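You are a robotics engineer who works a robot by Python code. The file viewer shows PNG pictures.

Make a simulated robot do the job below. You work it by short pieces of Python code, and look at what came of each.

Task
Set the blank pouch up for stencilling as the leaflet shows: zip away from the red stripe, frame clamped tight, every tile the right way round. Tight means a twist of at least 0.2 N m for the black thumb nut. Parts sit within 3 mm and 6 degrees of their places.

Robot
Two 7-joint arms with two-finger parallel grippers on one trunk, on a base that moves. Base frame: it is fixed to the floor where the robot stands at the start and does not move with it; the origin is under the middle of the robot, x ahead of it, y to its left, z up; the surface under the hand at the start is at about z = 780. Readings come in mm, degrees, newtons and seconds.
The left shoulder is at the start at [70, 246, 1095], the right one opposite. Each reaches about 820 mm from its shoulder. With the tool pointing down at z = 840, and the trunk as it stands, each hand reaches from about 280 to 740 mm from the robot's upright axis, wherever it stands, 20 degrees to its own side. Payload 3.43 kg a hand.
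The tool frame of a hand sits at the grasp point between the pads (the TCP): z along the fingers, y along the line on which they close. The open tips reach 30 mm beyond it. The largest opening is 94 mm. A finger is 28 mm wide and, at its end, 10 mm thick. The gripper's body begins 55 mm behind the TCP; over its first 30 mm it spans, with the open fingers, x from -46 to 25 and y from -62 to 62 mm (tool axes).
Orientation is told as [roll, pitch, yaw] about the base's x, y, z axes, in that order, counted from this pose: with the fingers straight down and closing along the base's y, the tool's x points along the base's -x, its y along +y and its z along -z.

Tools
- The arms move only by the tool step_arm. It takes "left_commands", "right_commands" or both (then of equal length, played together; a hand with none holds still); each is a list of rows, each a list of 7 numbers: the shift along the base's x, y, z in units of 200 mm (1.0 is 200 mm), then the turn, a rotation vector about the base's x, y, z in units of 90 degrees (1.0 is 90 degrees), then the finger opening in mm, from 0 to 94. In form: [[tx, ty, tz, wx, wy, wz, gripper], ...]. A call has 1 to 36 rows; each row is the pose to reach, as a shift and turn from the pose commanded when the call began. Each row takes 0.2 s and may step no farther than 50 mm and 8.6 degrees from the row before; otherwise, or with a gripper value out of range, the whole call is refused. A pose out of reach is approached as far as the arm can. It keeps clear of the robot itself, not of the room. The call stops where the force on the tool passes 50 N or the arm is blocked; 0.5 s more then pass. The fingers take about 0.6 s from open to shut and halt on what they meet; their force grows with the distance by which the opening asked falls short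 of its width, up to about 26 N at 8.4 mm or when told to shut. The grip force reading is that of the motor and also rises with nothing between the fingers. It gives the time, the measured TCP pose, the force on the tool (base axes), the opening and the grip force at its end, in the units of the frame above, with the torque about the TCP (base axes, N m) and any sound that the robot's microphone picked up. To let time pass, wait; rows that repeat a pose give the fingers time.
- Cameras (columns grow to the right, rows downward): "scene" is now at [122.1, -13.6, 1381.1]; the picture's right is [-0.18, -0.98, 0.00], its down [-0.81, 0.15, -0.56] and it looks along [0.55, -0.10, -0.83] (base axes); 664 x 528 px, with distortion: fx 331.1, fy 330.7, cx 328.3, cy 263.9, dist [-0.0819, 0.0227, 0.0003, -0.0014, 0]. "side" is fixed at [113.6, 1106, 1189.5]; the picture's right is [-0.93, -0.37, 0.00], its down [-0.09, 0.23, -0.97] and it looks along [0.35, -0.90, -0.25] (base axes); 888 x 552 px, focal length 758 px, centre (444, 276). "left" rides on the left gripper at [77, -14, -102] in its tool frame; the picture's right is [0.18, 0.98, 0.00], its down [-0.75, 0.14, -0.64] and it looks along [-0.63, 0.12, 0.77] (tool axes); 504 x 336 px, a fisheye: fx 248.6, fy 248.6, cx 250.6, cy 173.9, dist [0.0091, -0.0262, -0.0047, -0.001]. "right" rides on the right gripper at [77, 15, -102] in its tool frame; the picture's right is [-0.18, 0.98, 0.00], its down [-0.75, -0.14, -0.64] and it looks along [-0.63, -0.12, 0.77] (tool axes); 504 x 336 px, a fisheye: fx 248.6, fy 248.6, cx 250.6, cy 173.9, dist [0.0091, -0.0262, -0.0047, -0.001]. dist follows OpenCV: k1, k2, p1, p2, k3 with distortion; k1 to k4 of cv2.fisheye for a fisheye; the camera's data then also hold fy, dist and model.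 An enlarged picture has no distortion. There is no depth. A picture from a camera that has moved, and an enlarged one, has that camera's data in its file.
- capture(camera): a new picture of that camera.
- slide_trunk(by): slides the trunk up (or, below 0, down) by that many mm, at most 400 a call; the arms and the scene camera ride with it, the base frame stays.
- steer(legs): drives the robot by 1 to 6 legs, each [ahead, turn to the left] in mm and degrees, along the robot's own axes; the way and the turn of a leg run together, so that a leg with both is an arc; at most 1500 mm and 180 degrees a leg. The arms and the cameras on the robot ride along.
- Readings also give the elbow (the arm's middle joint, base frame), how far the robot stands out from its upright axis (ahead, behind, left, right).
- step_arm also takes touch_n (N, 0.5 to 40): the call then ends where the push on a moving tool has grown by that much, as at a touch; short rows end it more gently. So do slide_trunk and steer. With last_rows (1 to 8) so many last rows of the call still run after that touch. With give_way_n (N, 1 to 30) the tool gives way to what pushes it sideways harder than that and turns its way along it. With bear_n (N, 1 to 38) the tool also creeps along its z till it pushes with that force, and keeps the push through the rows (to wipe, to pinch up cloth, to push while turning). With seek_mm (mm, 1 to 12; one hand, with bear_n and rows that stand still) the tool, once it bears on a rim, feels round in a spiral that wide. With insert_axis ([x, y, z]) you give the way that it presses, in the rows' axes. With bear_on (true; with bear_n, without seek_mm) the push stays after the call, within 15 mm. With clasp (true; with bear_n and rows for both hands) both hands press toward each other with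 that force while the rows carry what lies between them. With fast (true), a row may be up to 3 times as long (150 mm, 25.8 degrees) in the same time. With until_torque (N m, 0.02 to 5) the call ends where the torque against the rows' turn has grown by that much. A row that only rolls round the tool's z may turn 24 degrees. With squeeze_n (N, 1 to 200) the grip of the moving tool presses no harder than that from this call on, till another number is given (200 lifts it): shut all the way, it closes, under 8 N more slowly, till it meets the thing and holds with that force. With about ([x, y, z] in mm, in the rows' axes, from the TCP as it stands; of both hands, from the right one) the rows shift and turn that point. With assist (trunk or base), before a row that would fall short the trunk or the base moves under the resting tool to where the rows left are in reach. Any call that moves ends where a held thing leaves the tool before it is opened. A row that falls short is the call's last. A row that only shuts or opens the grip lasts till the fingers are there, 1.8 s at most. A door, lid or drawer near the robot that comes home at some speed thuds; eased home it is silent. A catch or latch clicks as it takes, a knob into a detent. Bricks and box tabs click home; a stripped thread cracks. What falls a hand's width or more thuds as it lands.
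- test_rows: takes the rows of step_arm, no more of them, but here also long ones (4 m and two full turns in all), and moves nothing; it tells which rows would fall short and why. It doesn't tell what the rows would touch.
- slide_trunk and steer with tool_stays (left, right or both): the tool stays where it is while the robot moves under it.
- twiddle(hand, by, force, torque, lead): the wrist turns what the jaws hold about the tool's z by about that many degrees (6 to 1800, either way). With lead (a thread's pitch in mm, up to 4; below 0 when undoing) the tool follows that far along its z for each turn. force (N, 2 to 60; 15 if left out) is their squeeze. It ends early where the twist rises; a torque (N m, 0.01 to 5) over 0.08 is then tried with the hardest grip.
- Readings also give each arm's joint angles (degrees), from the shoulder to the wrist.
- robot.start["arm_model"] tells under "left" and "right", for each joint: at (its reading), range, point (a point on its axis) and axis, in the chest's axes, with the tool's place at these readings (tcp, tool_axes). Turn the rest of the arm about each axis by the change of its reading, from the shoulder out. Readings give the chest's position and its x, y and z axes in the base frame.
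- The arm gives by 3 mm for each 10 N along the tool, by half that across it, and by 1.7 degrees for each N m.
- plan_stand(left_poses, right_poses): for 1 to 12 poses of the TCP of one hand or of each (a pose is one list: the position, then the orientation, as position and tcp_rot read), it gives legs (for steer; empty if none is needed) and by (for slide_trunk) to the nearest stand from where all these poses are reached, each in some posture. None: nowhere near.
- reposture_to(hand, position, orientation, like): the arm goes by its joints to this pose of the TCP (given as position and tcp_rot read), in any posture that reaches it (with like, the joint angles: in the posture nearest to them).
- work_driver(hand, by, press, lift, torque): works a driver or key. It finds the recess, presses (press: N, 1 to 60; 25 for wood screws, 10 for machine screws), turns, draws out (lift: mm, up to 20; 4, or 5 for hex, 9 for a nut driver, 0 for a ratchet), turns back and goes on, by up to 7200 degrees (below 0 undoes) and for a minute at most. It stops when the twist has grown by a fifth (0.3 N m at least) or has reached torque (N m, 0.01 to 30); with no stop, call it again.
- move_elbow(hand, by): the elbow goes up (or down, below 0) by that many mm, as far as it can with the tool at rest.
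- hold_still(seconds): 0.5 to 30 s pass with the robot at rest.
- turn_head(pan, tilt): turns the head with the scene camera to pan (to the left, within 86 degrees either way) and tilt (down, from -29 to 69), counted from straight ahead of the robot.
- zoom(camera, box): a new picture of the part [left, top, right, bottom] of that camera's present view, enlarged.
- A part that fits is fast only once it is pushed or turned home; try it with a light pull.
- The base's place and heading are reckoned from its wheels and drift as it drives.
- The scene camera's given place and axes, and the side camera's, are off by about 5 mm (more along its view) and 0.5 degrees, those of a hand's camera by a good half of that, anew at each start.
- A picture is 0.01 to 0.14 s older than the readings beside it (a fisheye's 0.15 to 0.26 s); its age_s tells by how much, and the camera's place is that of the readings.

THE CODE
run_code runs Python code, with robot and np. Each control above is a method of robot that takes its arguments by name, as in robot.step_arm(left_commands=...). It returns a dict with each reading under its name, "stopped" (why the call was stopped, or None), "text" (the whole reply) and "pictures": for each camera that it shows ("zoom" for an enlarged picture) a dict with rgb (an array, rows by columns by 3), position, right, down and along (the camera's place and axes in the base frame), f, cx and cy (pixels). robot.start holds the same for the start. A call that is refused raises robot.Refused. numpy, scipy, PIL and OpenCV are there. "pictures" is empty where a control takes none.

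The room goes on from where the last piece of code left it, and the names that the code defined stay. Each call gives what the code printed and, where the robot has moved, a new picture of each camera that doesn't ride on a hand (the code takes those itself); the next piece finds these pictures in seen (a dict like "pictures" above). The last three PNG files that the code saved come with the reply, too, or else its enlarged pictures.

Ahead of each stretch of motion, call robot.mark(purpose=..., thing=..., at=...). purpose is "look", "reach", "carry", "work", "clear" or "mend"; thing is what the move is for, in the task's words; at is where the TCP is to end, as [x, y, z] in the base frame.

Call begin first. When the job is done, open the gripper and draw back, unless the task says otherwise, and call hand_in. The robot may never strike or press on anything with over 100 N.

Request:
begin()

```text
The code runs in /workdir/runs/start0.
time_s: 0.0
left_position: [532.1, 160.0, 1105.3]
left_tcp_rot: [0.0, 0.0, 0.0]
left_force: [-0.2, 0.6, -0.1]
left_torque: [-0.03, -0.02, 0.0]
left_finger_gap: 93.9
left_grip_force: 0.1
left_joint angles: [150.8, 14.2, 30.7, 81.7, 2.5, -95.0, 56.2]
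left_elbow: [232.3, 303.6, 1329.7]
right_position: [377.0, -198.3, 1069.3]
right_tcp_rot: [0.1, -0.1, 0.1]
right_force: [0.5, 0.0, -0.6]
right_torque: [0.02, 0.03, 0.02]
right_finger_gap: 93.9
right_grip_force: 0.0
right_joint angles: [166.7, 44.7, 37.3, 123.4, -15.7, -94.6, 77.8]
right_elbow: [145.8, -438.2, 1303.5]
trunk travel left (down, up): [-675.0, 165.0]
robot x, y, heading: [-1.5, -0.8, -0.0]
stands out: [593.0, 272.0, 376.0, 514.0]
chest position: [1.0, 0.0, 1094.2]
chest axes: [[1.0, 0.0, -0.0001], [0.0, 1.0, 0.0], [0.0001, 0.0, 1.0]]
head pan, tilt: [-10.6, 55.8]
at 0 s; pictures: scene, side
```

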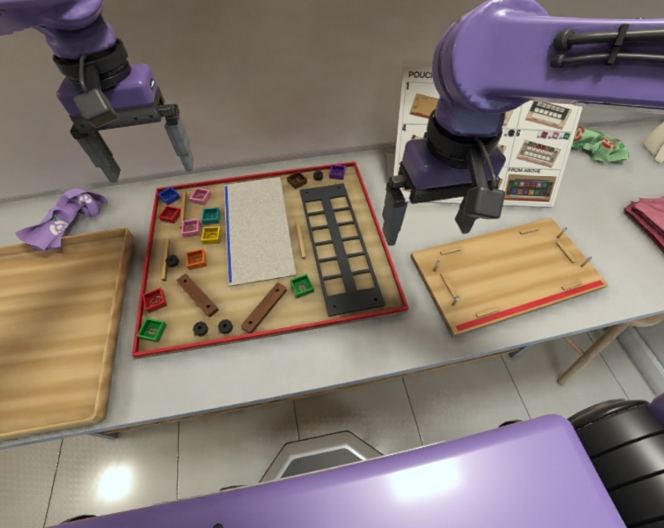

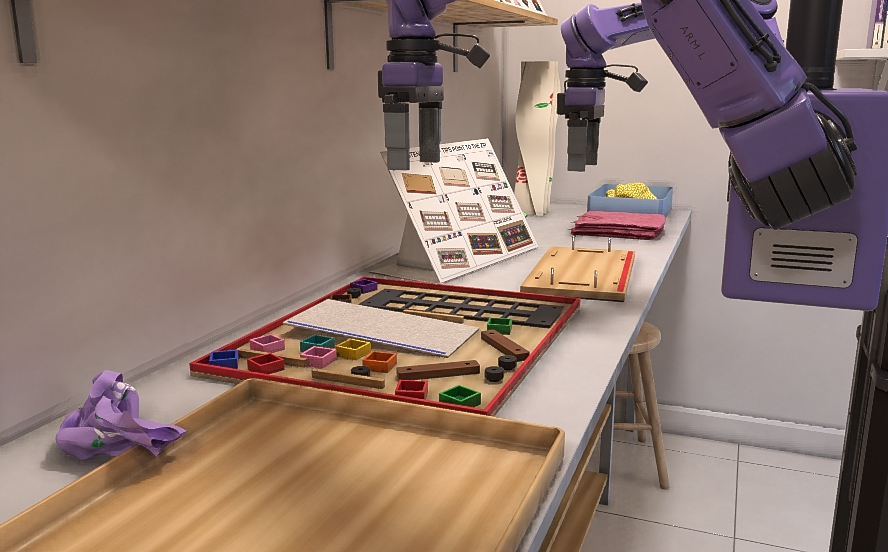

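```python
from PIL import Image
import cv2
def save(p,name):
    Image.fromarray(p['rgb']).save(name)
print(robot.start.keys())
r=robot.zoom(camera='side',box=[380,130,550,290]); save(r['pictures']['zoom'],'a.png'); print(r['pictures']['zoom']['rgb'].shape, {k:v for k,v in r['pictures']['zoom'].items() if k!='rgb'})
r=robot.capture(camera='right'); save(r['pictures']['right'],'b.png');print({k:v for k,v in r['pictures']['right'].items() if k!='rgb'})
r=robot.capture(camera='left'); save(r['pictures']['left'],'c.png')
```

```text
dict_keys(['stopped', 'text', 'time_s', 'left_position', 'left_tcp_rot', 'left_force', 'left_torque', 'left_finger_gap', 'left_grip_force', 'left_joint angles', 'left_elbow', 'right_position', 'right_tcp_rot', 'right_force', 'right_torque', 'right_finger_gap', 'right_grip_force', 'right_joint angles', 'right_elbow', 'trunk travel left (down, up)', 'robot x, y, heading', 'stands out', 'chest position', 'chest axes', 'head pan, tilt', 'pictures', 'arm_model'])
(552, 888, 3) {'position': array([ 113.6, 1106. , 1189.5]), 'right': array([-0.9308, -0.3656,  0.    ]), 'down': array([-0.0914,  0.2327, -0.9682]), 'along': array([ 0.354 , -0.9012, -0.25  ]), 'f': 2616.1, 'cx': 371.6, 'cy': 503.7, 'age_s': 0.048}
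{'position': array([ 298.2, -182.4, 1170. ]), 'right': array([1.825e-01, 9.832e-01, 8.000e-04]), 'down': array([ 0.7532, -0.1404,  0.6427]), 'along': array([ 0.632 , -0.1167, -0.7661]), 'f': 248.6, 'cx': 250.6, 'cy': 173.9, 'fy': 248.6, 'dist': array([ 0.0091, -0.0262, -0.0047, -0.001 ]), 'model': 'fisheye', 'age_s': 0.259}
at 0 s; pictures: a.png, b.png, c.png
```

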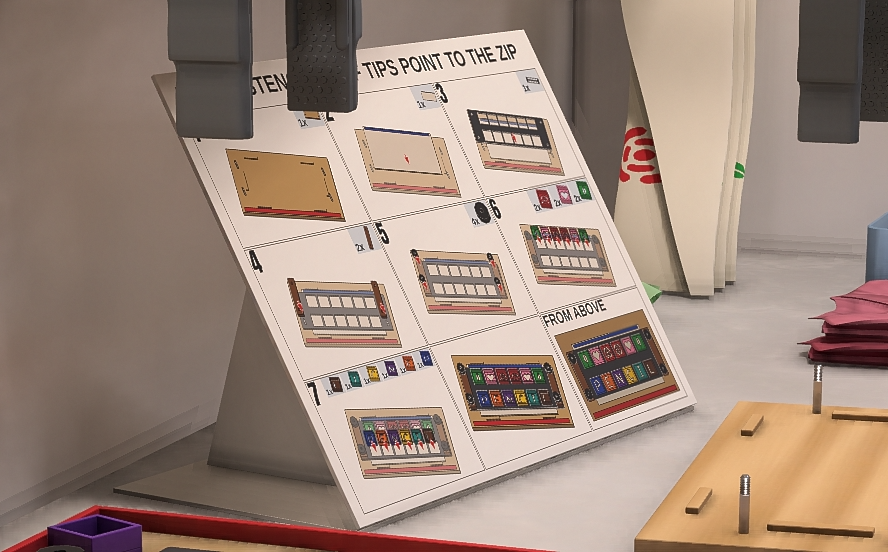

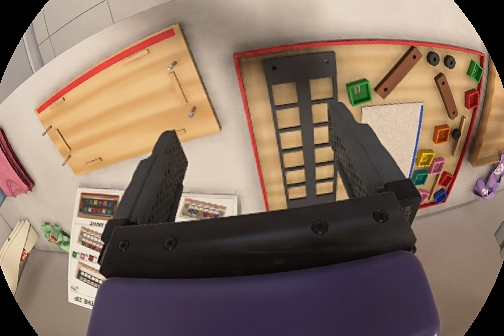

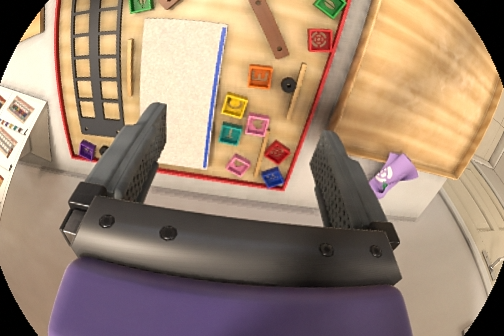

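```python
def Z(cam,box,name=None):
    r=robot.zoom(camera=cam,box=[float(b) for b in box]); p=r['pictures']['zoom']
    if name: save(p,name)
    return p
Z('side',[400,140,510,208],'a.png')
Z('side',[415,180,535,255],'b.png')
Z('side',[425,210,545,285],'c.png')
```

```text
at 0 s; pictures: a.png, b.png, c.png
```

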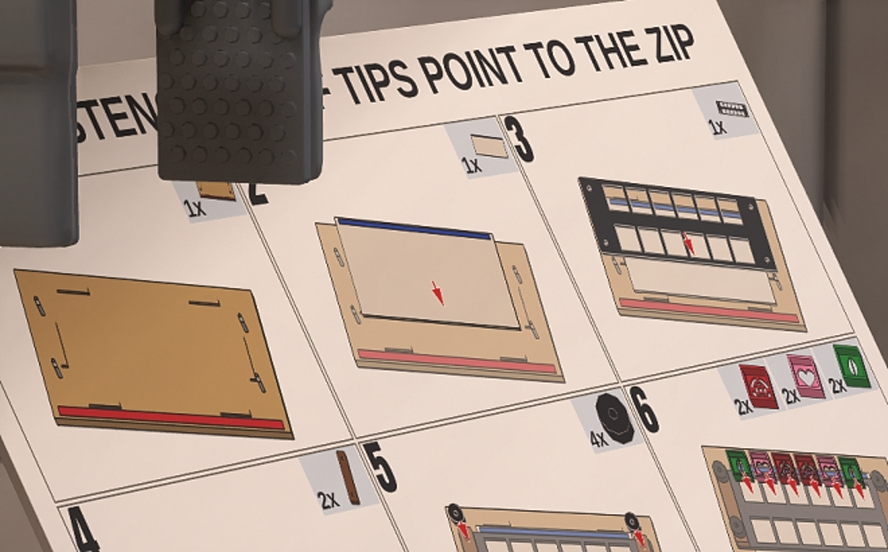

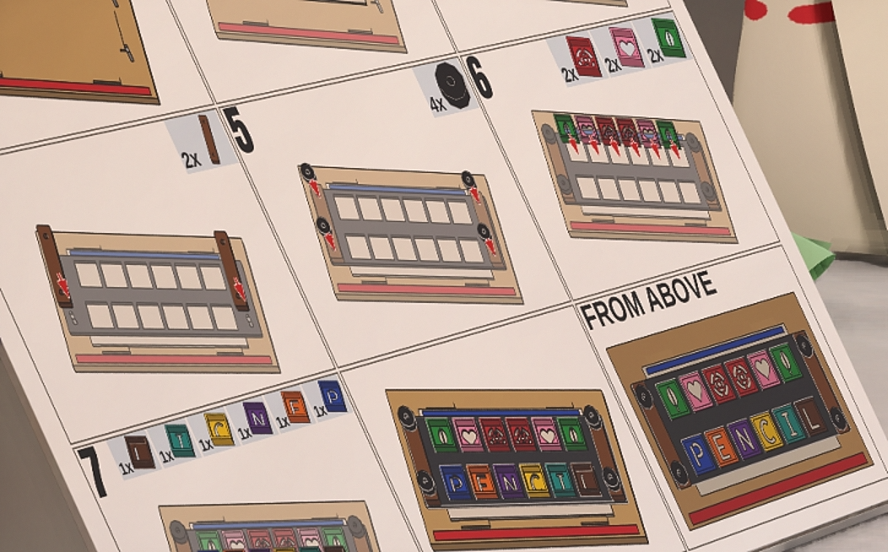

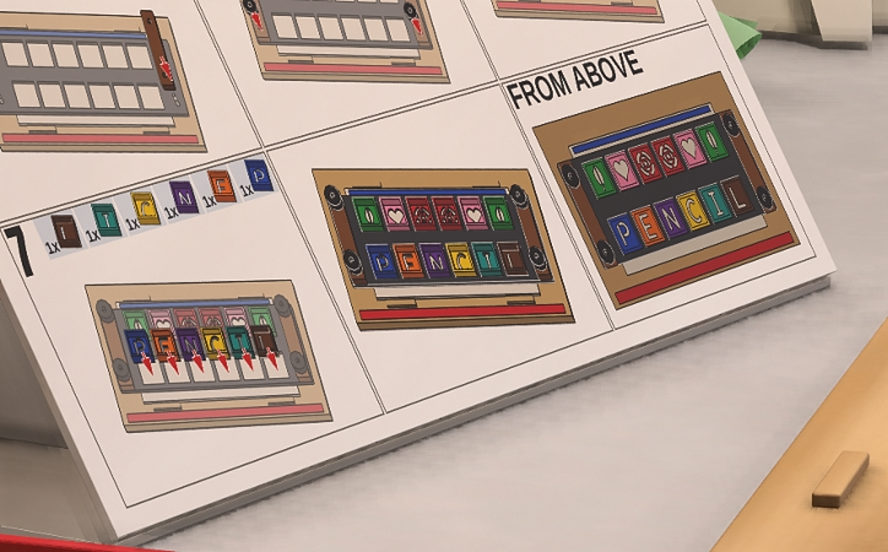

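```python
Z('scene',[480,90,600,215],'a.png')
Z('scene',[125,150,420,365],'b.png')
Z('scene',[400,200,620,350],'c.png')
```

```text
at 0 s; pictures: a.png, b.png, c.png
```

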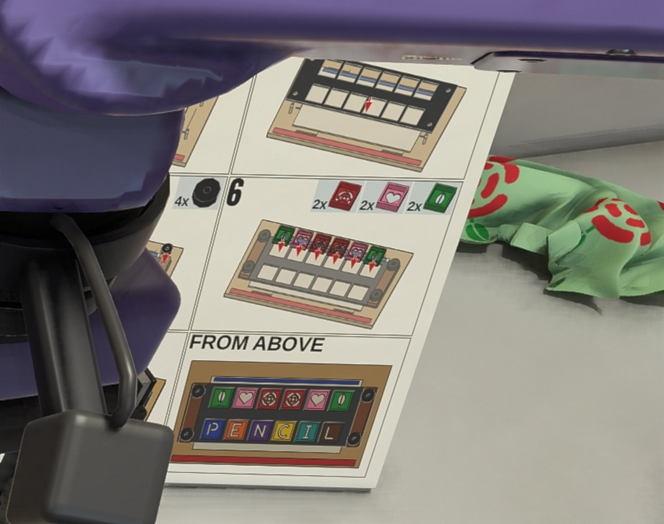

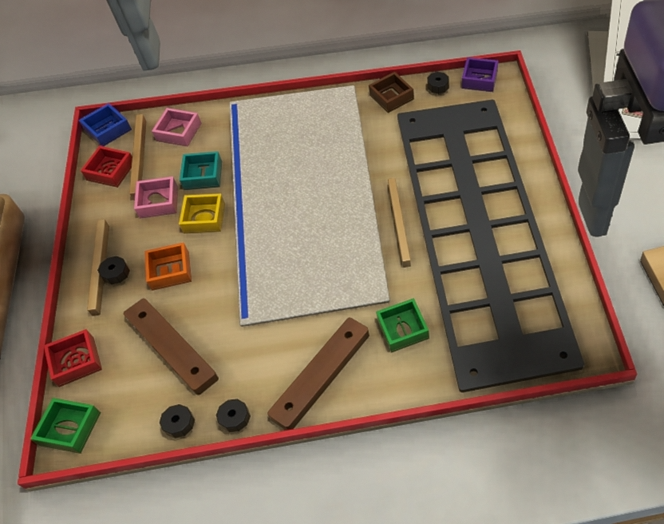

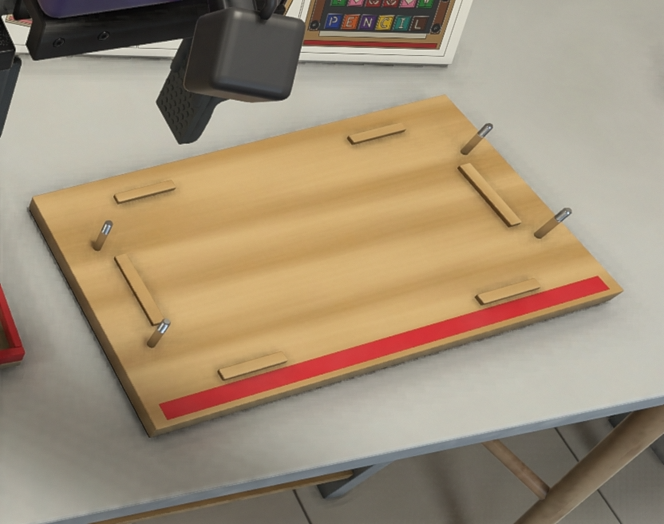

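```python
Z('scene',[502,168,562,210],'a.png')
Z('side',[492,216,538,254],'b.png')
p=Z('right',[60,170,250,310]); Image.fromarray(p['rgb'][::-1,::-1]).save('c.png')
```

```text
at 0 s; pictures: a.png, b.png, c.png
```

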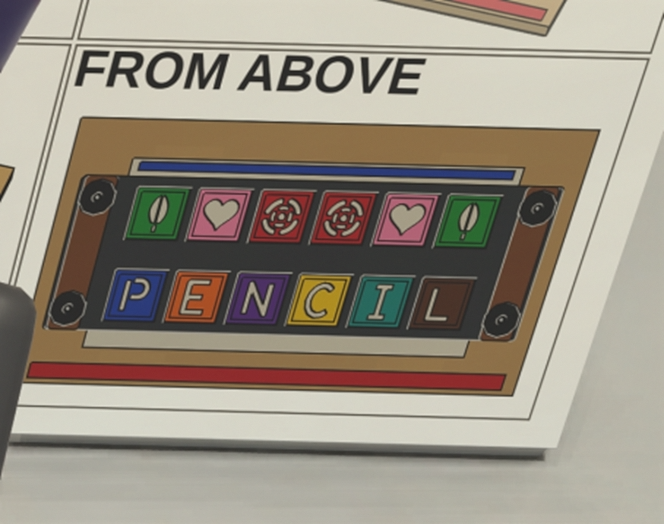

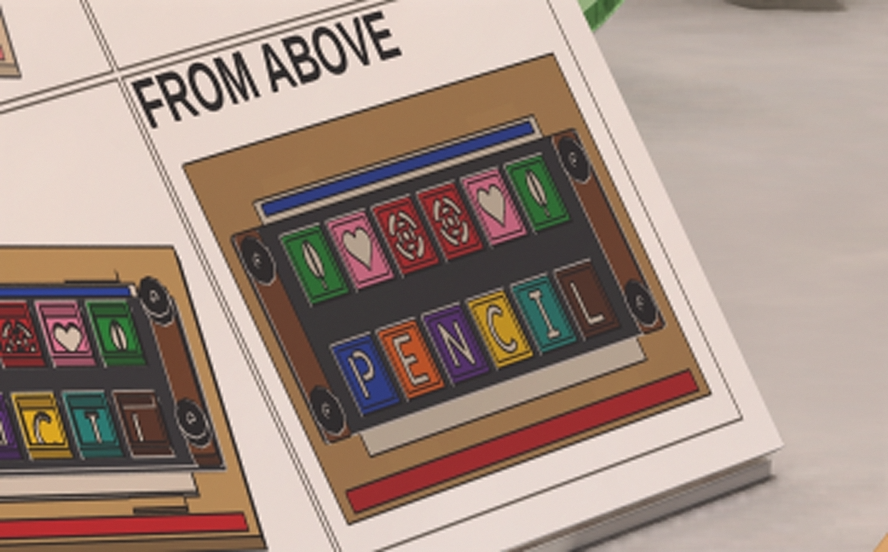

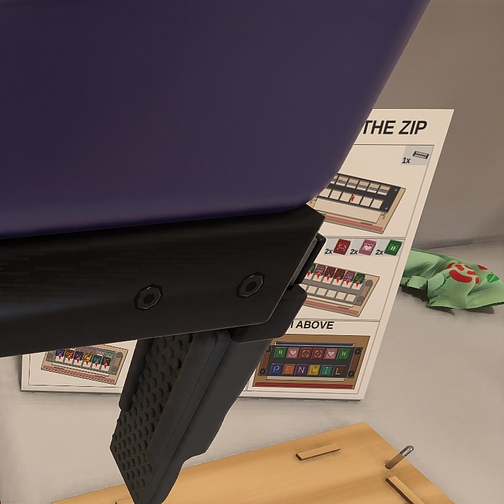

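```python
Z('side',[185,300,405,420],'a.png')
Z('side',[370,300,590,420],'b.png')
Z('side',[320,235,640,350],'c.png')
```

```text
at 0 s; pictures: a.png, b.png, c.png
```

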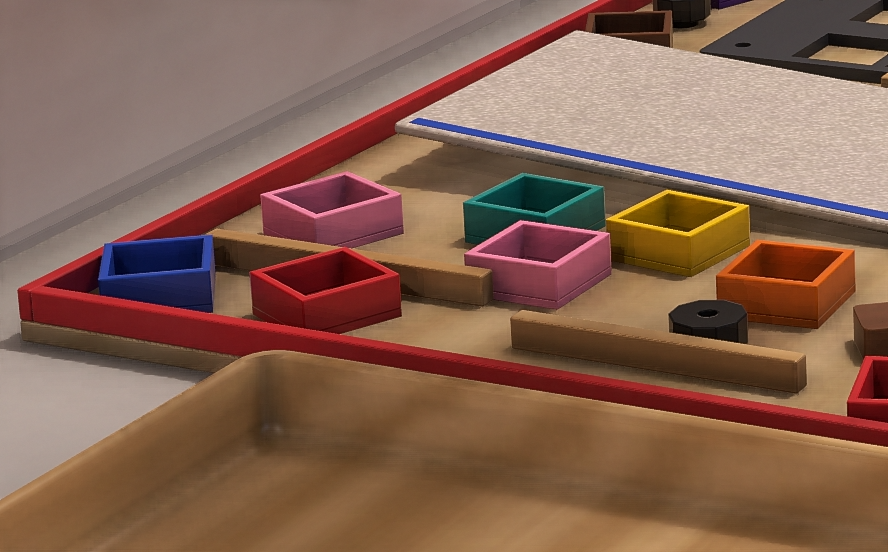

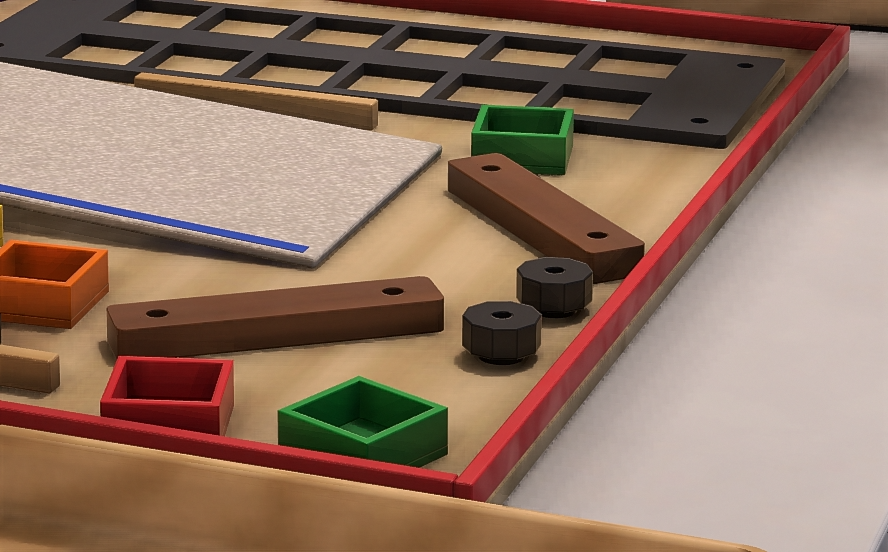

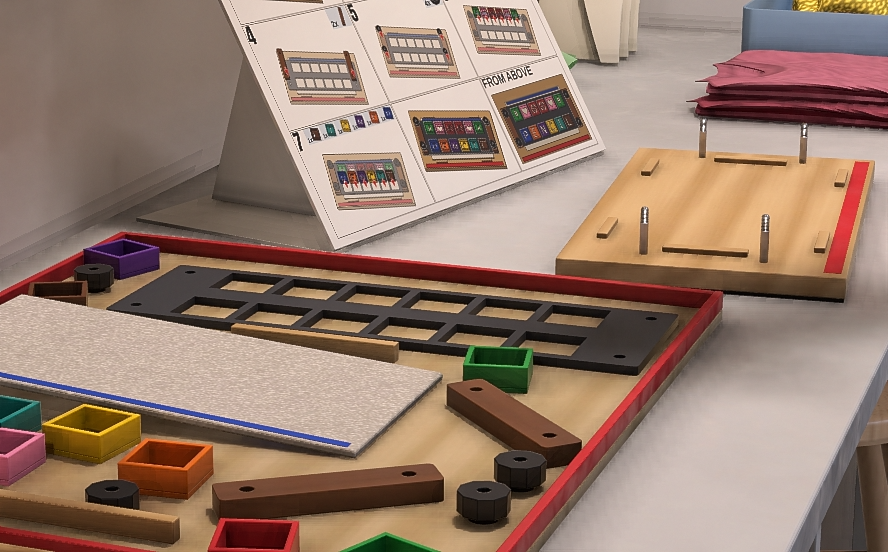

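```python
import json, pickle
def camR(p): return np.array([p['right'],p['down'],p['along']],float)
def proj(p,X):
    X=np.asarray(X,float); c=(X-np.asarray(p['position']))@camR(p).T
    x=c[...,0]/c[...,2]; y=c[...,1]/c[...,2]
    fx=p['f']; fy=p.get('fy',fx); d=p.get('dist',None)
    if d is not None:
        d=np.asarray(d)
        if p.get('model')=='fisheye':
            r=np.hypot(c[...,0],c[...,1]); th=np.arctan2(r,c[...,2])
            td=th*(1+d[0]*th**2+d[1]*th**4+d[2]*th**6+d[3]*th**8)
            x=c[...,0]/np.maximum(r,1e-9)*td; y=c[...,1]/np.maximum(r,1e-9)*td
        else:
            r2=x*x+y*y; k=1+d[0]*r2+d[1]*r2*r2+d[4]*r2**3
            x,y=x*k+2*d[2]*x*y+d[3]*(r2+2*x*x), y*k+d[2]*(r2+2*y*y)+2*d[3]*x*y
    return np.stack([fx*x+p['cx'],fy*y+p['cy']],-1)
def ray(p,uv):
    uv=np.asarray(uv,float); fx=p['f']; fy=p.get('fy',fx); d=p.get('dist',None)
    K=np.array([[fx,0,p['cx']],[0,fy,p['cy']],[0,0,1]],float)
    if d is None: xy=np.array([(uv[0]-p['cx'])/fx,(uv[1]-p['cy'])/fy])
    elif p.get('model')=='fisheye': xy=cv2.fisheye.undistortPoints(uv.reshape(1,1,2),K,np.asarray(d,float)).ravel()
    else: xy=cv2.undistortPoints(uv.reshape(1,1,2),K,np.asarray(d,float)).ravel()
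    v=np.array([xy[0],xy[1],1.0])@camR(p); return v/np.linalg.norm(v)
def onz(p,uv,z):
    v=ray(p,uv); o=np.asarray(p['position'],float); return o+v*(z-o[2])/v[2]
def tri(obs):
    A=np.zeros((3,3)); b=np.zeros(3)
    for p,uv in obs:
        v=ray(p,uv); M=np.eye(3)-np.outer(v,v); A+=M; b+=M@np.asarray(p['position'],float)
    X=np.linalg.solve(A,b)
    return X,[float(np.linalg.norm(np.cross(X-p['position'],ray(p,uv)))) for p,uv in obs]
def ortho(p,x0,x1,y0,y1,z,s=2.0,grid=0):
    # picture: up=+x, left=+y
    H=int(round((x1-x0)*s)); W=int(round((y1-y0)*s))
    xs=x1-(np.arange(H))/s; ys=y1-(np.arange(W))/s
    X=np.stack(np.broadcast_arrays(xs[:,None],ys[None,:],np.full((1,1),z)),-1)
    uv=proj(p,X).astype(np.float32)
    im=cv2.remap(p['rgb'],uv[...,0],uv[...,1],cv2.INTER_CUBIC)
    if grid:
        im=im.copy()
        for x in np.arange(np.ceil(x0/grid)*grid,x1,grid):
            r=int(round((x1-x)*s)); cv2.line(im,(0,r),(8,r),(255,255,0),1); cv2.putText(im,str(int(x)),(10,r+4),0,0.35,(255,255,0),1)
        for y in np.arange(np.ceil(y0/grid)*grid,y1,grid):
            c=int(round((y1-y)*s)); cv2.line(im,(c,0),(c,8),(255,255,0),1); cv2.putText(im,str(int(y)),(c-10,20),0,0.35,(255,255,0),1)
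    return im
def sv(im,name): Image.fromarray(im).save(name)
S0=robot.start['pictures']['scene']; D0=robot.start['pictures']['side']
print({k:v for k,v in S0.items() if k!='rgb'})
zt=Z('scene',[125,150,420,365]); zb=Z('scene',[400,200,620,350])
zsa=Z('side',[185,300,405,420]); zsb=Z('side',[370,300,590,420]); zsc=Z('side',[320,235,640,350])
print('tray near-left top corner',tri([(zt,(19,483)),(zsb,(465,486))]))
print('tray near-right top',tri([(zt,(635,372)),(zsb,(845,27))]))
print('tray far-left top',tri([(zt,(76,107)),(zsa,(20,288))]))
print('pouch near left',tri([(zt,(241,323)),(zsb,(315,262))]))
print('pouch near right',tri([(zt,(388,301)),(zsb,(441,146))]))
print('pouch far left',tri([(zt,(230,100)),(zsa,(397,124))]))
print('pouch far right',tri([(zt,(354,86)),(zsa,(578,31))]))
print('frame hole nl',tri([(zt,(474,371)),(zsb,(700,120))]))
print('frame hole nr',tri([(zt,(563,355)),(zsb,(746,66))]))
print('frame hole fl',tri([(zt,(413,120)),(zsa,(742,45))]))
print('bar1 hole',tri([(zt,(143,315)),(zsb,(156,313))]))
print('bar1 hole',tri([(zt,(198,369)),(zsb,(393,291))]))
print('bar2 hole',tri([(zt,(350,335)),(zsb,(491,168))]))
print('bar2 hole',tri([(zt,(289,406)),(zsb,(597,235))]))
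print('nut',tri([(zt,(176,420)),(zsb,(503,314))]))
print('nut',tri([(zt,(232,414)),(zsb,(555,269))]))
print('stud nl',tri([(zb,(166,322)),(zsc,(765,215))]))
print('stud fl',tri([(zb,(108,222)),(zsc,(644,208))]))
print('stud fr',tri([(zb,(490,125)),(zsc,(703,119))]))
print('stud nr',tri([(zb,(568,210)),(zsc,(804,124))]))
print('board nl',tri([(zb,(149,431)),(zsc,(846,279))]))
print('board fl',tri([(zb,(32,197)),(zsc,(556,256))]))
print('board nr',tri([(zb,(622,291)),(zsc,(874,162))]))
print('board fr',tri([(zb,(445,96)),(zsc,(638,149))]))
sv(ortho(zt,380,780,-130,340,795,2,50),'a.png')
```

```text
{'position': array([ 122.1,  -13.6, 1381.1]), 'right': array([-0.1846, -0.9828,  0.    ]), 'down': array([-0.8132,  0.1528, -0.5616]), 'along': array([ 0.552 , -0.1037, -0.8274]), 'f': 331.1, 'cx': 328.3, 'cy': 263.9, 'fy': 330.7, 'dist': array([-0.0819,  0.0227,  0.0003, -0.0014,  0.    ]), 'model': 'radial', 'age_s': 0.032}
tray near-left top corner (array([375.73693884, 302.39558731, 802.21224733]), [0.19398306919431202, 0.1939830691943604])
tray near-right top (array([ 372.72829823, -218.03847481,  806.65180443]), [3.8833462708339703, 3.883346270833942])
tray far-left top (array([815.54787262, 301.95132896, 804.75864018]), [1.7823340625008024, 1.7823340625006678])
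pouch near left (array([495.30035649, 123.72946972, 796.29958587]), [2.6074353174952134, 2.607435317495134])
pouch near right (array([493.49837355, -14.28765899, 798.05565554]), [2.133794374831675, 2.133794374831691])
pouch far left (array([777.15291354, 125.25345576, 817.49615528]), [3.584705303255277, 3.5847053032554066])
pouch far right (array([774.92362181, -13.9315791 , 817.87037684]), [3.0441141381552916, 3.044114138155178])
frame hole nl (array([403.70959652, -79.93754615, 800.31683331]), [3.154834871157794, 3.154834871157841])
frame hole nr (array([ 404.10971433, -161.84329264,  800.62177973]), [3.4651288380641043, 3.46512883806399])
frame hole fl (array([726.12607216, -73.732713  , 800.36039957]), [3.2679546709400356, 3.2679546709400205])
bar1 hole (array([517.9308565 , 211.6364365 , 804.21772592]), [0.7703033965580259, 0.7703033965578785])
bar1 hole (array([450.97583172, 160.54191656, 803.71613844]), [1.504747499404432, 1.5047474994046945])
bar2 hole (array([459.49934723,  24.52678692, 804.94372985]), [1.8183553557463492, 1.8183553557462317])
bar2 hole (array([399.76042678,  82.99838558, 804.89312107]), [1.6316812890475467, 1.6316812890474268])
nut (array([404.61925663, 177.24224845, 807.32516489]), [0.4973791080028661, 0.49737910800279184])
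nut (array([400.75720546, 130.51151196, 807.81754837]), [0.8580419600544629, 0.8580419600545001])
stud nl (array([ 360.99426551, -306.99931167,  839.03920204]), [3.719954819892469, 3.7199548198922803])
stud fl (array([ 444.05850556, -298.76740055,  838.98927792]), [4.164606761035719, 4.164606761035783])
stud fr (array([ 472.13351803, -617.09818971,  841.19327953]), [5.923526348266089, 5.923526348266108])
stud nr (array([ 389.73554978, -624.80736954,  841.16679679]), [6.048521172179966, 6.048521172180097])
board nl (array([ 301.06782703, -281.26511061,  806.17171512]), [4.338784385903269, 4.338784385903257])
board fl (array([ 497.16121766, -266.97664204,  806.78210787]), [3.5330756561645, 3.5330756561646264])
board nr (array([ 335.76019538, -656.72542564,  806.40954745]), [6.569359178059863, 6.569359178059719])
board fr (array([ 531.2298066 , -638.36442213,  806.35796068]), [5.449711146642191, 5.449711146642244])
at 0 s; pictures: a.png
```

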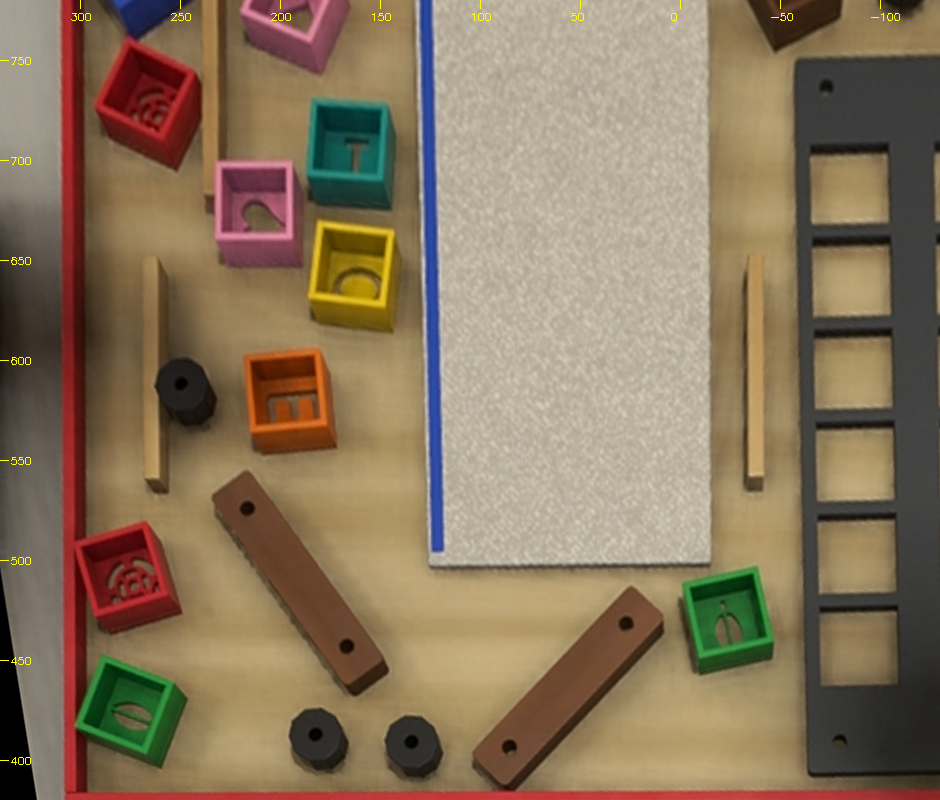

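```python
Z('side',[275,290,385,358],'a.png')
Z('side',[370,300,490,375],'b.png')
p=Z('left',[100,0,300,200]); Image.fromarray(p['rgb'][::-1,::-1]).save('c.png')
```

```text
at 0 s; pictures: a.png, b.png, c.png
```

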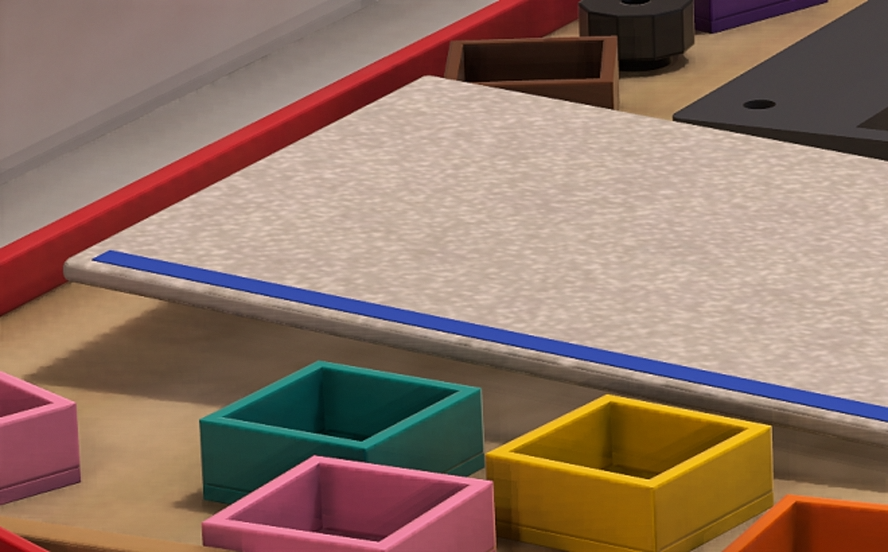

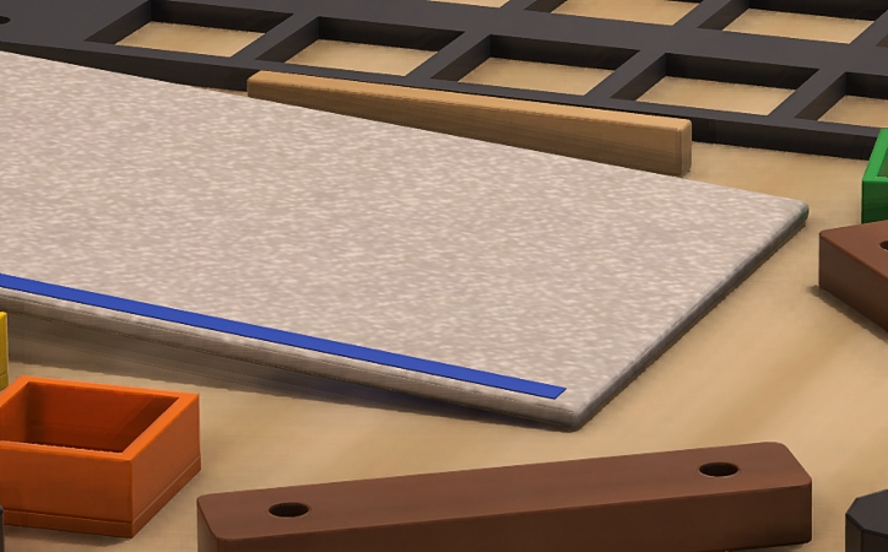

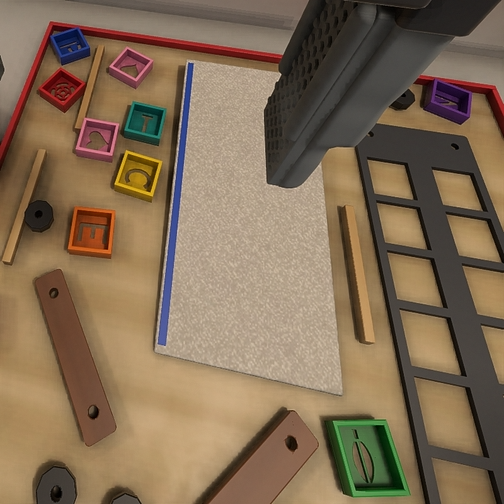

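```python
print(json.dumps(robot.start['arm_model'],default=lambda o:o.tolist()))
for uv in [(0,453),(300,395),(500,350),(660,315)]: print('edge',onz(S0,uv,780))
for uv in [(0,203),(200,175),(380,152),(600,128)]: print('back',onz(S0,uv,780))
Z('side',[360,60,480,180],'a.png')
Z('scene',[370,160,510,255],'b.png')
Z('scene',[50,60,210,190],'c.png')
```

```text
{"left": {"at": [150.83, 14.15, 30.71, 81.73, 2.5, -94.96, 56.2], "range": [[-66.0, 170.0], [-23.0, 147.0], [-147.0, 147.0], [2.0, 144.0], [-164.0, 164.0], [-164.0, 164.0], [-172.0, 172.0]], "point": [[69.9, 177.1, 0.1], [69.9, 246.3, 0.1], [110.9, 267.6, 73.6], [230.8, 302.4, 236.0], [334.4, 263.0, 242.4], [532.5, 159.6, 200.3], [532.6, 159.6, 145.3]], "axis": [[0.0, -1.0, 0.0], [-0.8732, 0.0, 0.4874], [-0.4726, -0.2445, -0.8467], [0.3435, 0.8336, -0.4325], [-0.8711, 0.4549, 0.1849], [-0.7196, -0.4818, 0.5], [-0.0003, 0.0001, 1.0]], "slides": [false, false, false, false, false, false, false], "tcp": [532.6, 159.6, 10.3], "tool_axes": [[-1.0, -0.0002, -0.0003], [-0.0002, 1.0, -0.0001], [0.0003, -0.0001, -1.0]]}, "right": {"at": [166.68, 44.66, 37.26, 123.4, -15.68, -94.59, 77.84], "range": [[-66.0, 170.0], [-23.0, 147.0], [-147.0, 147.0], [2.0, 144.0], [-164.0, 164.0], [-164.0, 164.0], [-172.0, 172.0]], "point": [[69.9, -177.0, 0.1], [69.9, -246.2, 0.1], [84.1, -307.3, 60.2], [143.2, -437.0, 207.4], [229.8, -367.4, 208.1], [374.9, -197.7, 165.3], [375.0, -197.6, 110.3]], "axis": [[0.0, -1.0, 0.0], [0.9731, 0.0, -0.2302], [0.1638, -0.7028, 0.6922], [-0.4604, 0.5662, 0.6838], [0.6382, 0.7465, -0.1884], [0.8475, -0.1805, -0.4992], [0.0014, 0.0012, -1.0]], "slides": [false, false, false, false, false, false, false], "tcp": [375.2, -197.4, -24.7], "tool_axes": [[-1.0, -0.0015, -0.0014], [-0.0015, 1.0, 0.0012], [0.0014, 0.0012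, -1.0]]}}
edge [249.96586621 516.75133518 780.        ]
edge [259.95301823  10.65924373 780.        ]
edge [ 267.07002356 -374.7700296   780.        ]
edge [ 264.92868869 -756.07249471  780.        ]
back [882.08030383 743.22552313 780.        ]
back [877.73392944 201.82325162 780.        ]
back [ 880.532949  -308.4653708  780.       ]
back [  893.48233343 -1078.2613552    780.        ]
at 0 s; pictures: a.png, b.png, c.png
```

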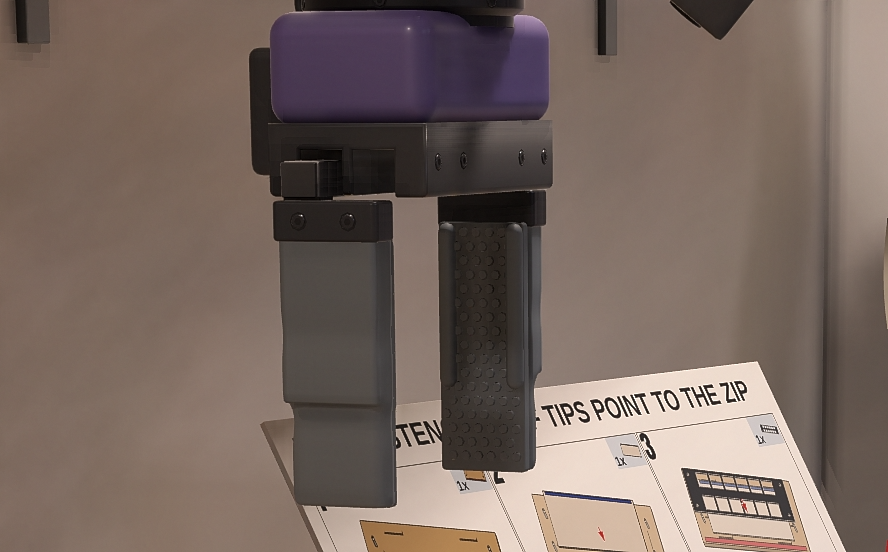

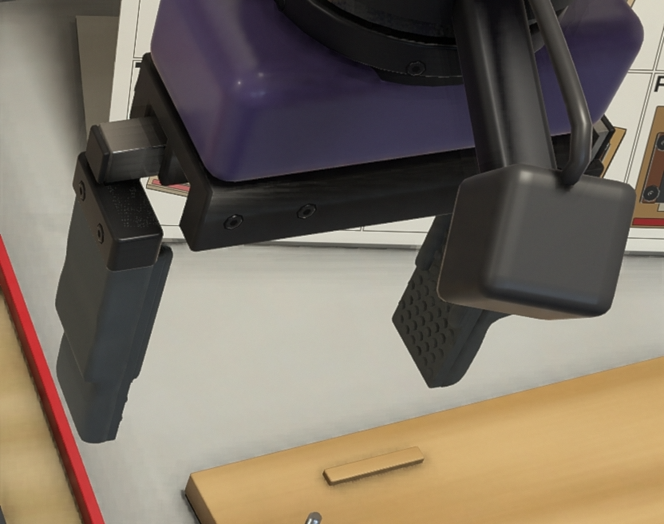

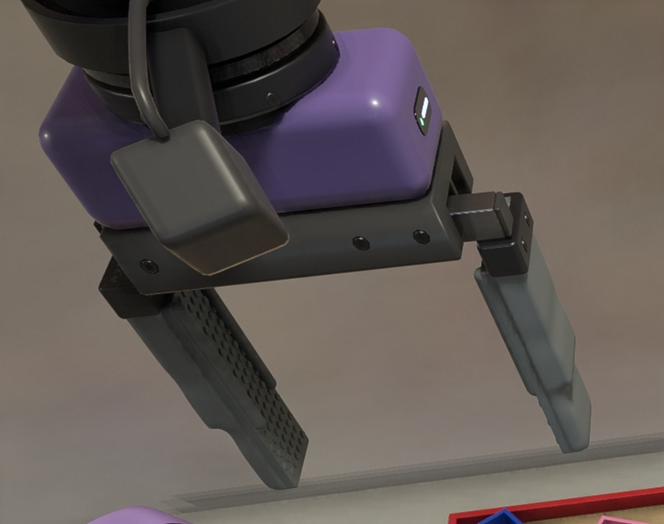

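```python
L0=robot.capture(camera='left')['pictures']['left']; R0=robot.capture(camera='right')['pictures']['right']
zl1=Z('left',[200,85,310,195]); zl2=Z('left',[215,0,355,140]); zl3=Z('left',[60,100,150,180])
print(zl1['rgb'].shape,{k:v for k,v in zl1.items() if k!='rgb'})
sv(ortho(zl1,610,830,120,320,793,4,50),'a.png')
sv(ortho(zl2,380,640,80,320,793,3.5,50),'b.png')
sv(ortho(zl3,700,830,-200,0,793,4,50),'c.png')
```

```text
(504, 504, 3) {'position': array([ 456. ,  145.1, 1205.7]), 'right': array([-0.1836,  0.983 ,  0.0011]), 'down': array([0.7528, 0.1398, 0.6431]), 'along': array([ 0.632 ,  0.119 , -0.7658]), 'f': 1071.9, 'cx': 230.8, 'cy': 409.6, 'age_s': 0.184}
at 0 s; pictures: a.png, b.png, c.png
```

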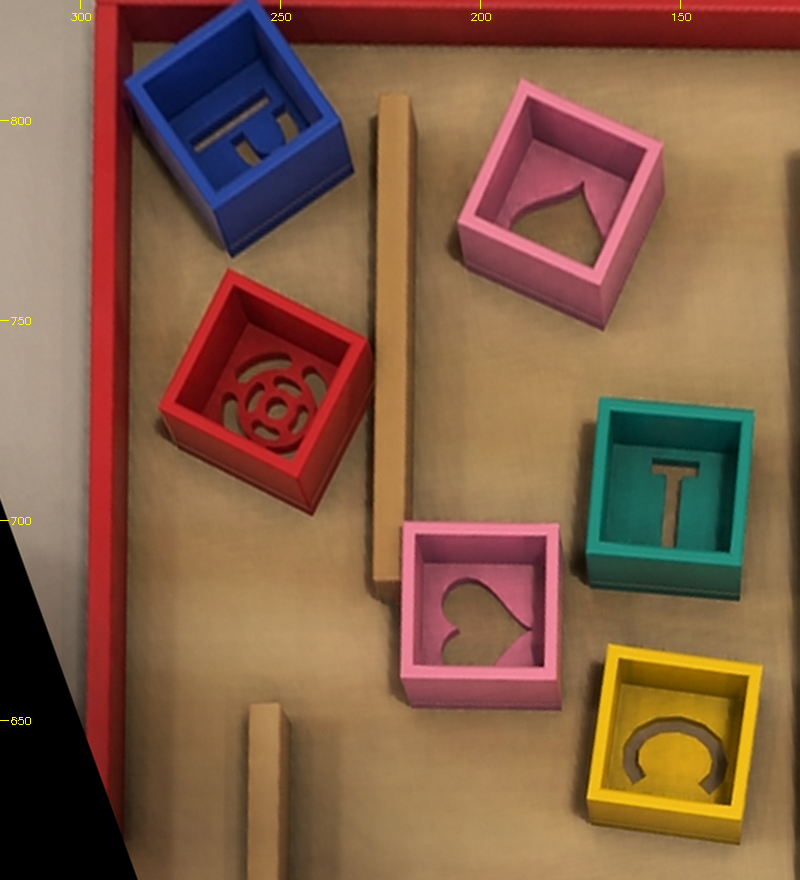

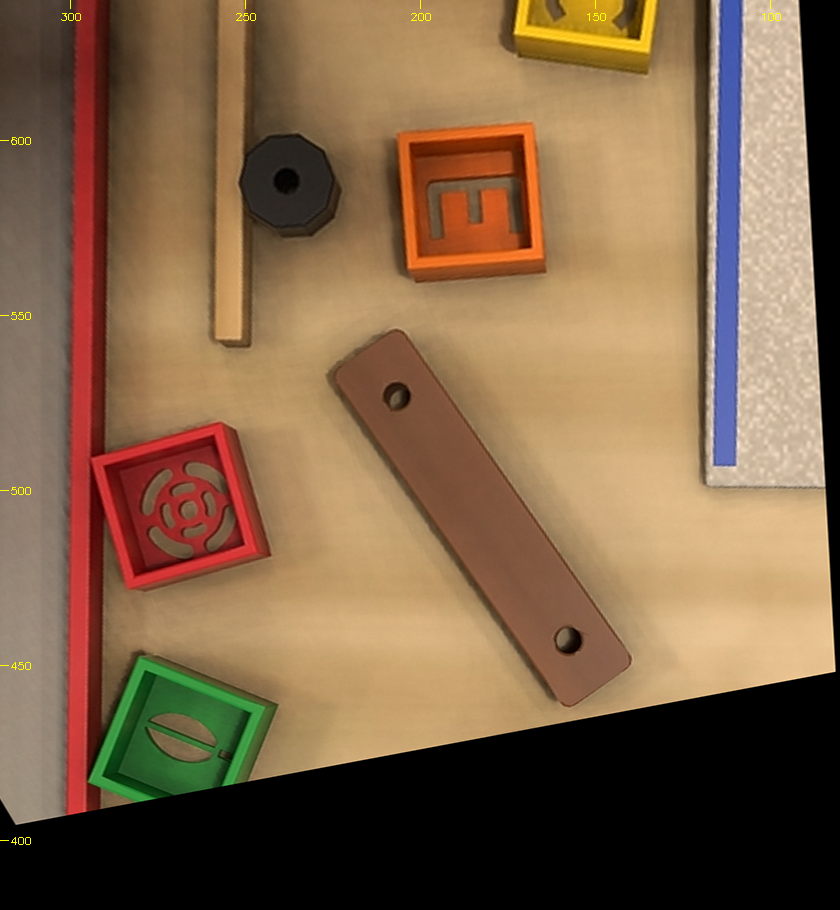

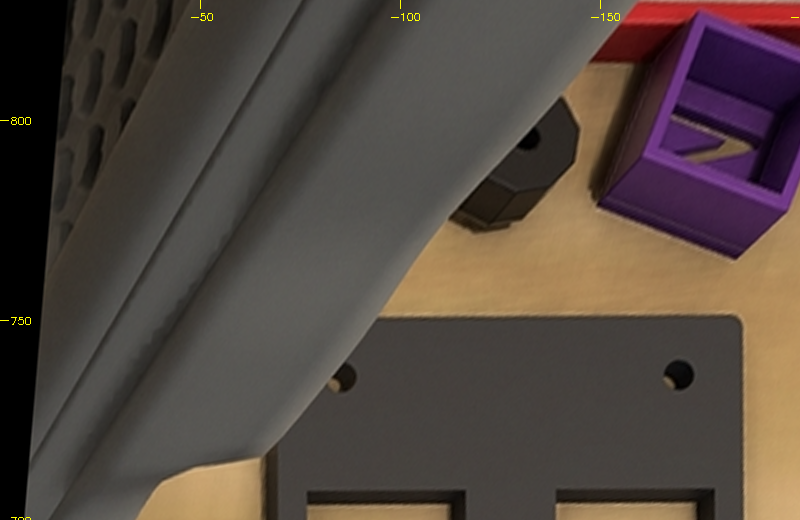

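```python
Z('side',[480,270,888,552],'a.png')
Z('scene',[0,300,664,528],'b.png')
Z('side',[280,0,888,330],'c.png')
```

```text
at 0 s; pictures: a.png, b.png, c.png
```

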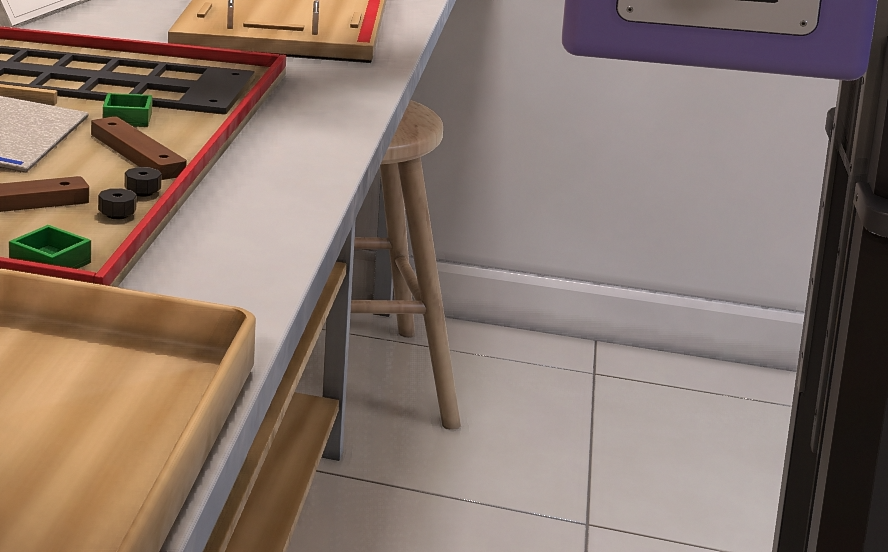

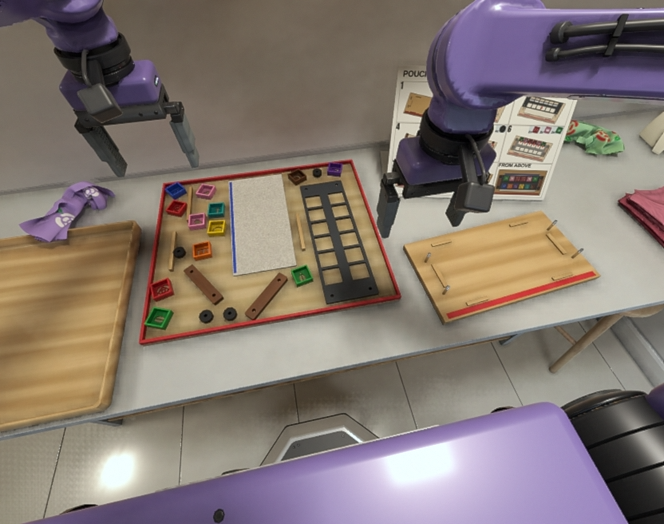

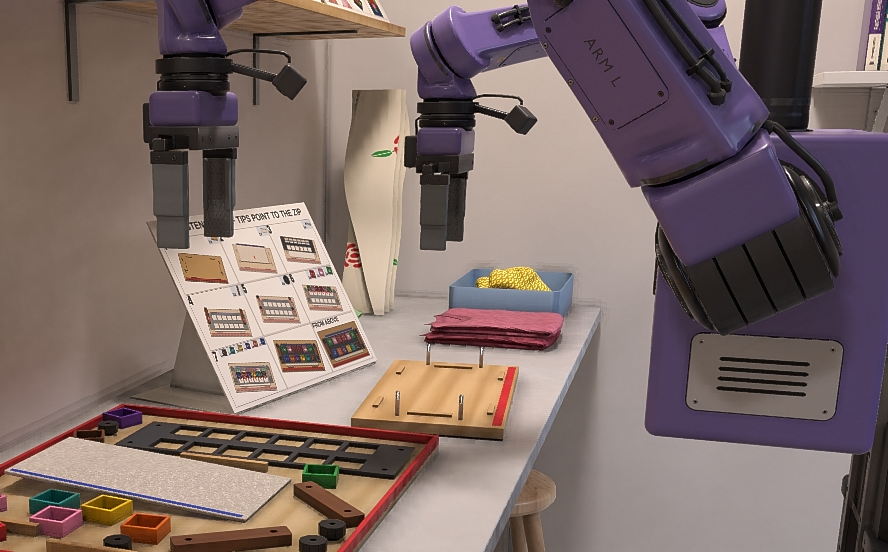

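```python
def onx(p,uv,x):
    v=ray(p,uv); o=np.asarray(p['position'],float); return o+v*(x-o[0])/v[0]
def ony(p,uv,y):
    v=ray(p,uv); o=np.asarray(p['position'],float); return o+v*(y-o[1])/v[1]
np.set_printoptions(precision=1,suppress=True,linewidth=160)
print('leg foot',onz(D0,(606,504),0),onz(S0,(512,355),0))
print('leg left foot',onz(S0,(115,436),0))
print('stool foot',onz(D0,(664,488),0),onz(S0,(561,383),0))
print('right wall',onz(D0,(740,447),0),onz(D0,(840,460),0))
print('wall shelf back',onx(D0,(327,0),880),onx(D0,(455,25),880))
for x in (620,660,700): print('shelf front corner',onx(D0,(557,20),x),onx(D0,(420,0),x))
print('trunk box',ony(D0,(722,297),177),ony(D0,(880,310),177),ony(D0,(885,90),177))
for z in (200,300,400): print('base front',onz(S0,(345,432),z),onz(S0,(290,441),z),onz(S0,(382,456),z),onz(S0,(260,482),z))
print('leaflet', tri([(S0,(403,68)),(D0,(379,151))]), tri([(S0,(553,206)),(D0,(537,247))]), onz(D0,(441,281),782), onx(D0,(487,139),690))
print('trunk front', onz(S0,(560,415),1180))
```

```text
leg foot [ 394.2 -893.     0. ] [ 423.  -886.3    0. ]
leg left foot [405.7 769.2   0. ]
stool foot [  247.  -1046.5     0. ] [  266.  -1039.3     0. ]
right wall [   37.5 -1412.1     0. ] [ -264.8 -1434.4     0. ]
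wall shelf back [ 880.  -235.8 1337.3] [ 880.  -927.1 1335.2]
shelf front corner [  620.  -1021.7  1347.6] [ 620.   -78.  1313.9]
shelf front corner [  660.  -1189.8  1360.1] [ 660.  -171.5 1323.8]
shelf front corner [  700.  -1357.8  1372.6] [ 700.  -265.  1333.6]
trunk box [122.8 177.  939.5] [-42.7 177.  941.9] [ -17.2  177.  1179.6]
base front [249.3 -93.2 200. ] [255.5  86.2 200. ] [ 157.7 -193.3  200. ] [156.9 191.3 200. ]
base front [238.6 -86.5 300. ] [244.2  77.8 300. ] [ 154.7 -178.1  300. ] [154.  173.9 300. ]
base front [227.8 -79.7 400. ] [232.9  69.3 400. ] [ 151.7 -162.9  400. ] [151.  156.6 400. ]
leaflet (array([ 811.8, -306.2, 1049.3]), [0.4119204387708934, 0.4119204387704605]) (array([ 574. , -677.9,  795.3]), [6.79429234565661, 6.794292345656391]) [ 681.1 -321.6  782. ] [ 690.  -642.8 1053.3]
trunk front [ 126.5 -152.2 1180. ]
at 0 s; pictures: none, as the robot has not moved
```

```python
zr1=Z('right',[25,0,230,205]); zr2=Z('right',[250,35,400,185]); zr3=Z('right',[340,35,490,185])
sv(ortho(zr1,280,560,-680,-240,800,2.4,50),'a.png')
sv(ortho(zr2,370,700,-220,60,797,3,50),'b.png')
sv(ortho(zr3,370,800,-60,310,797,2.2,50),'c.png')
```

```text
at 0 s; pictures: a.png, b.png, c.png
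```

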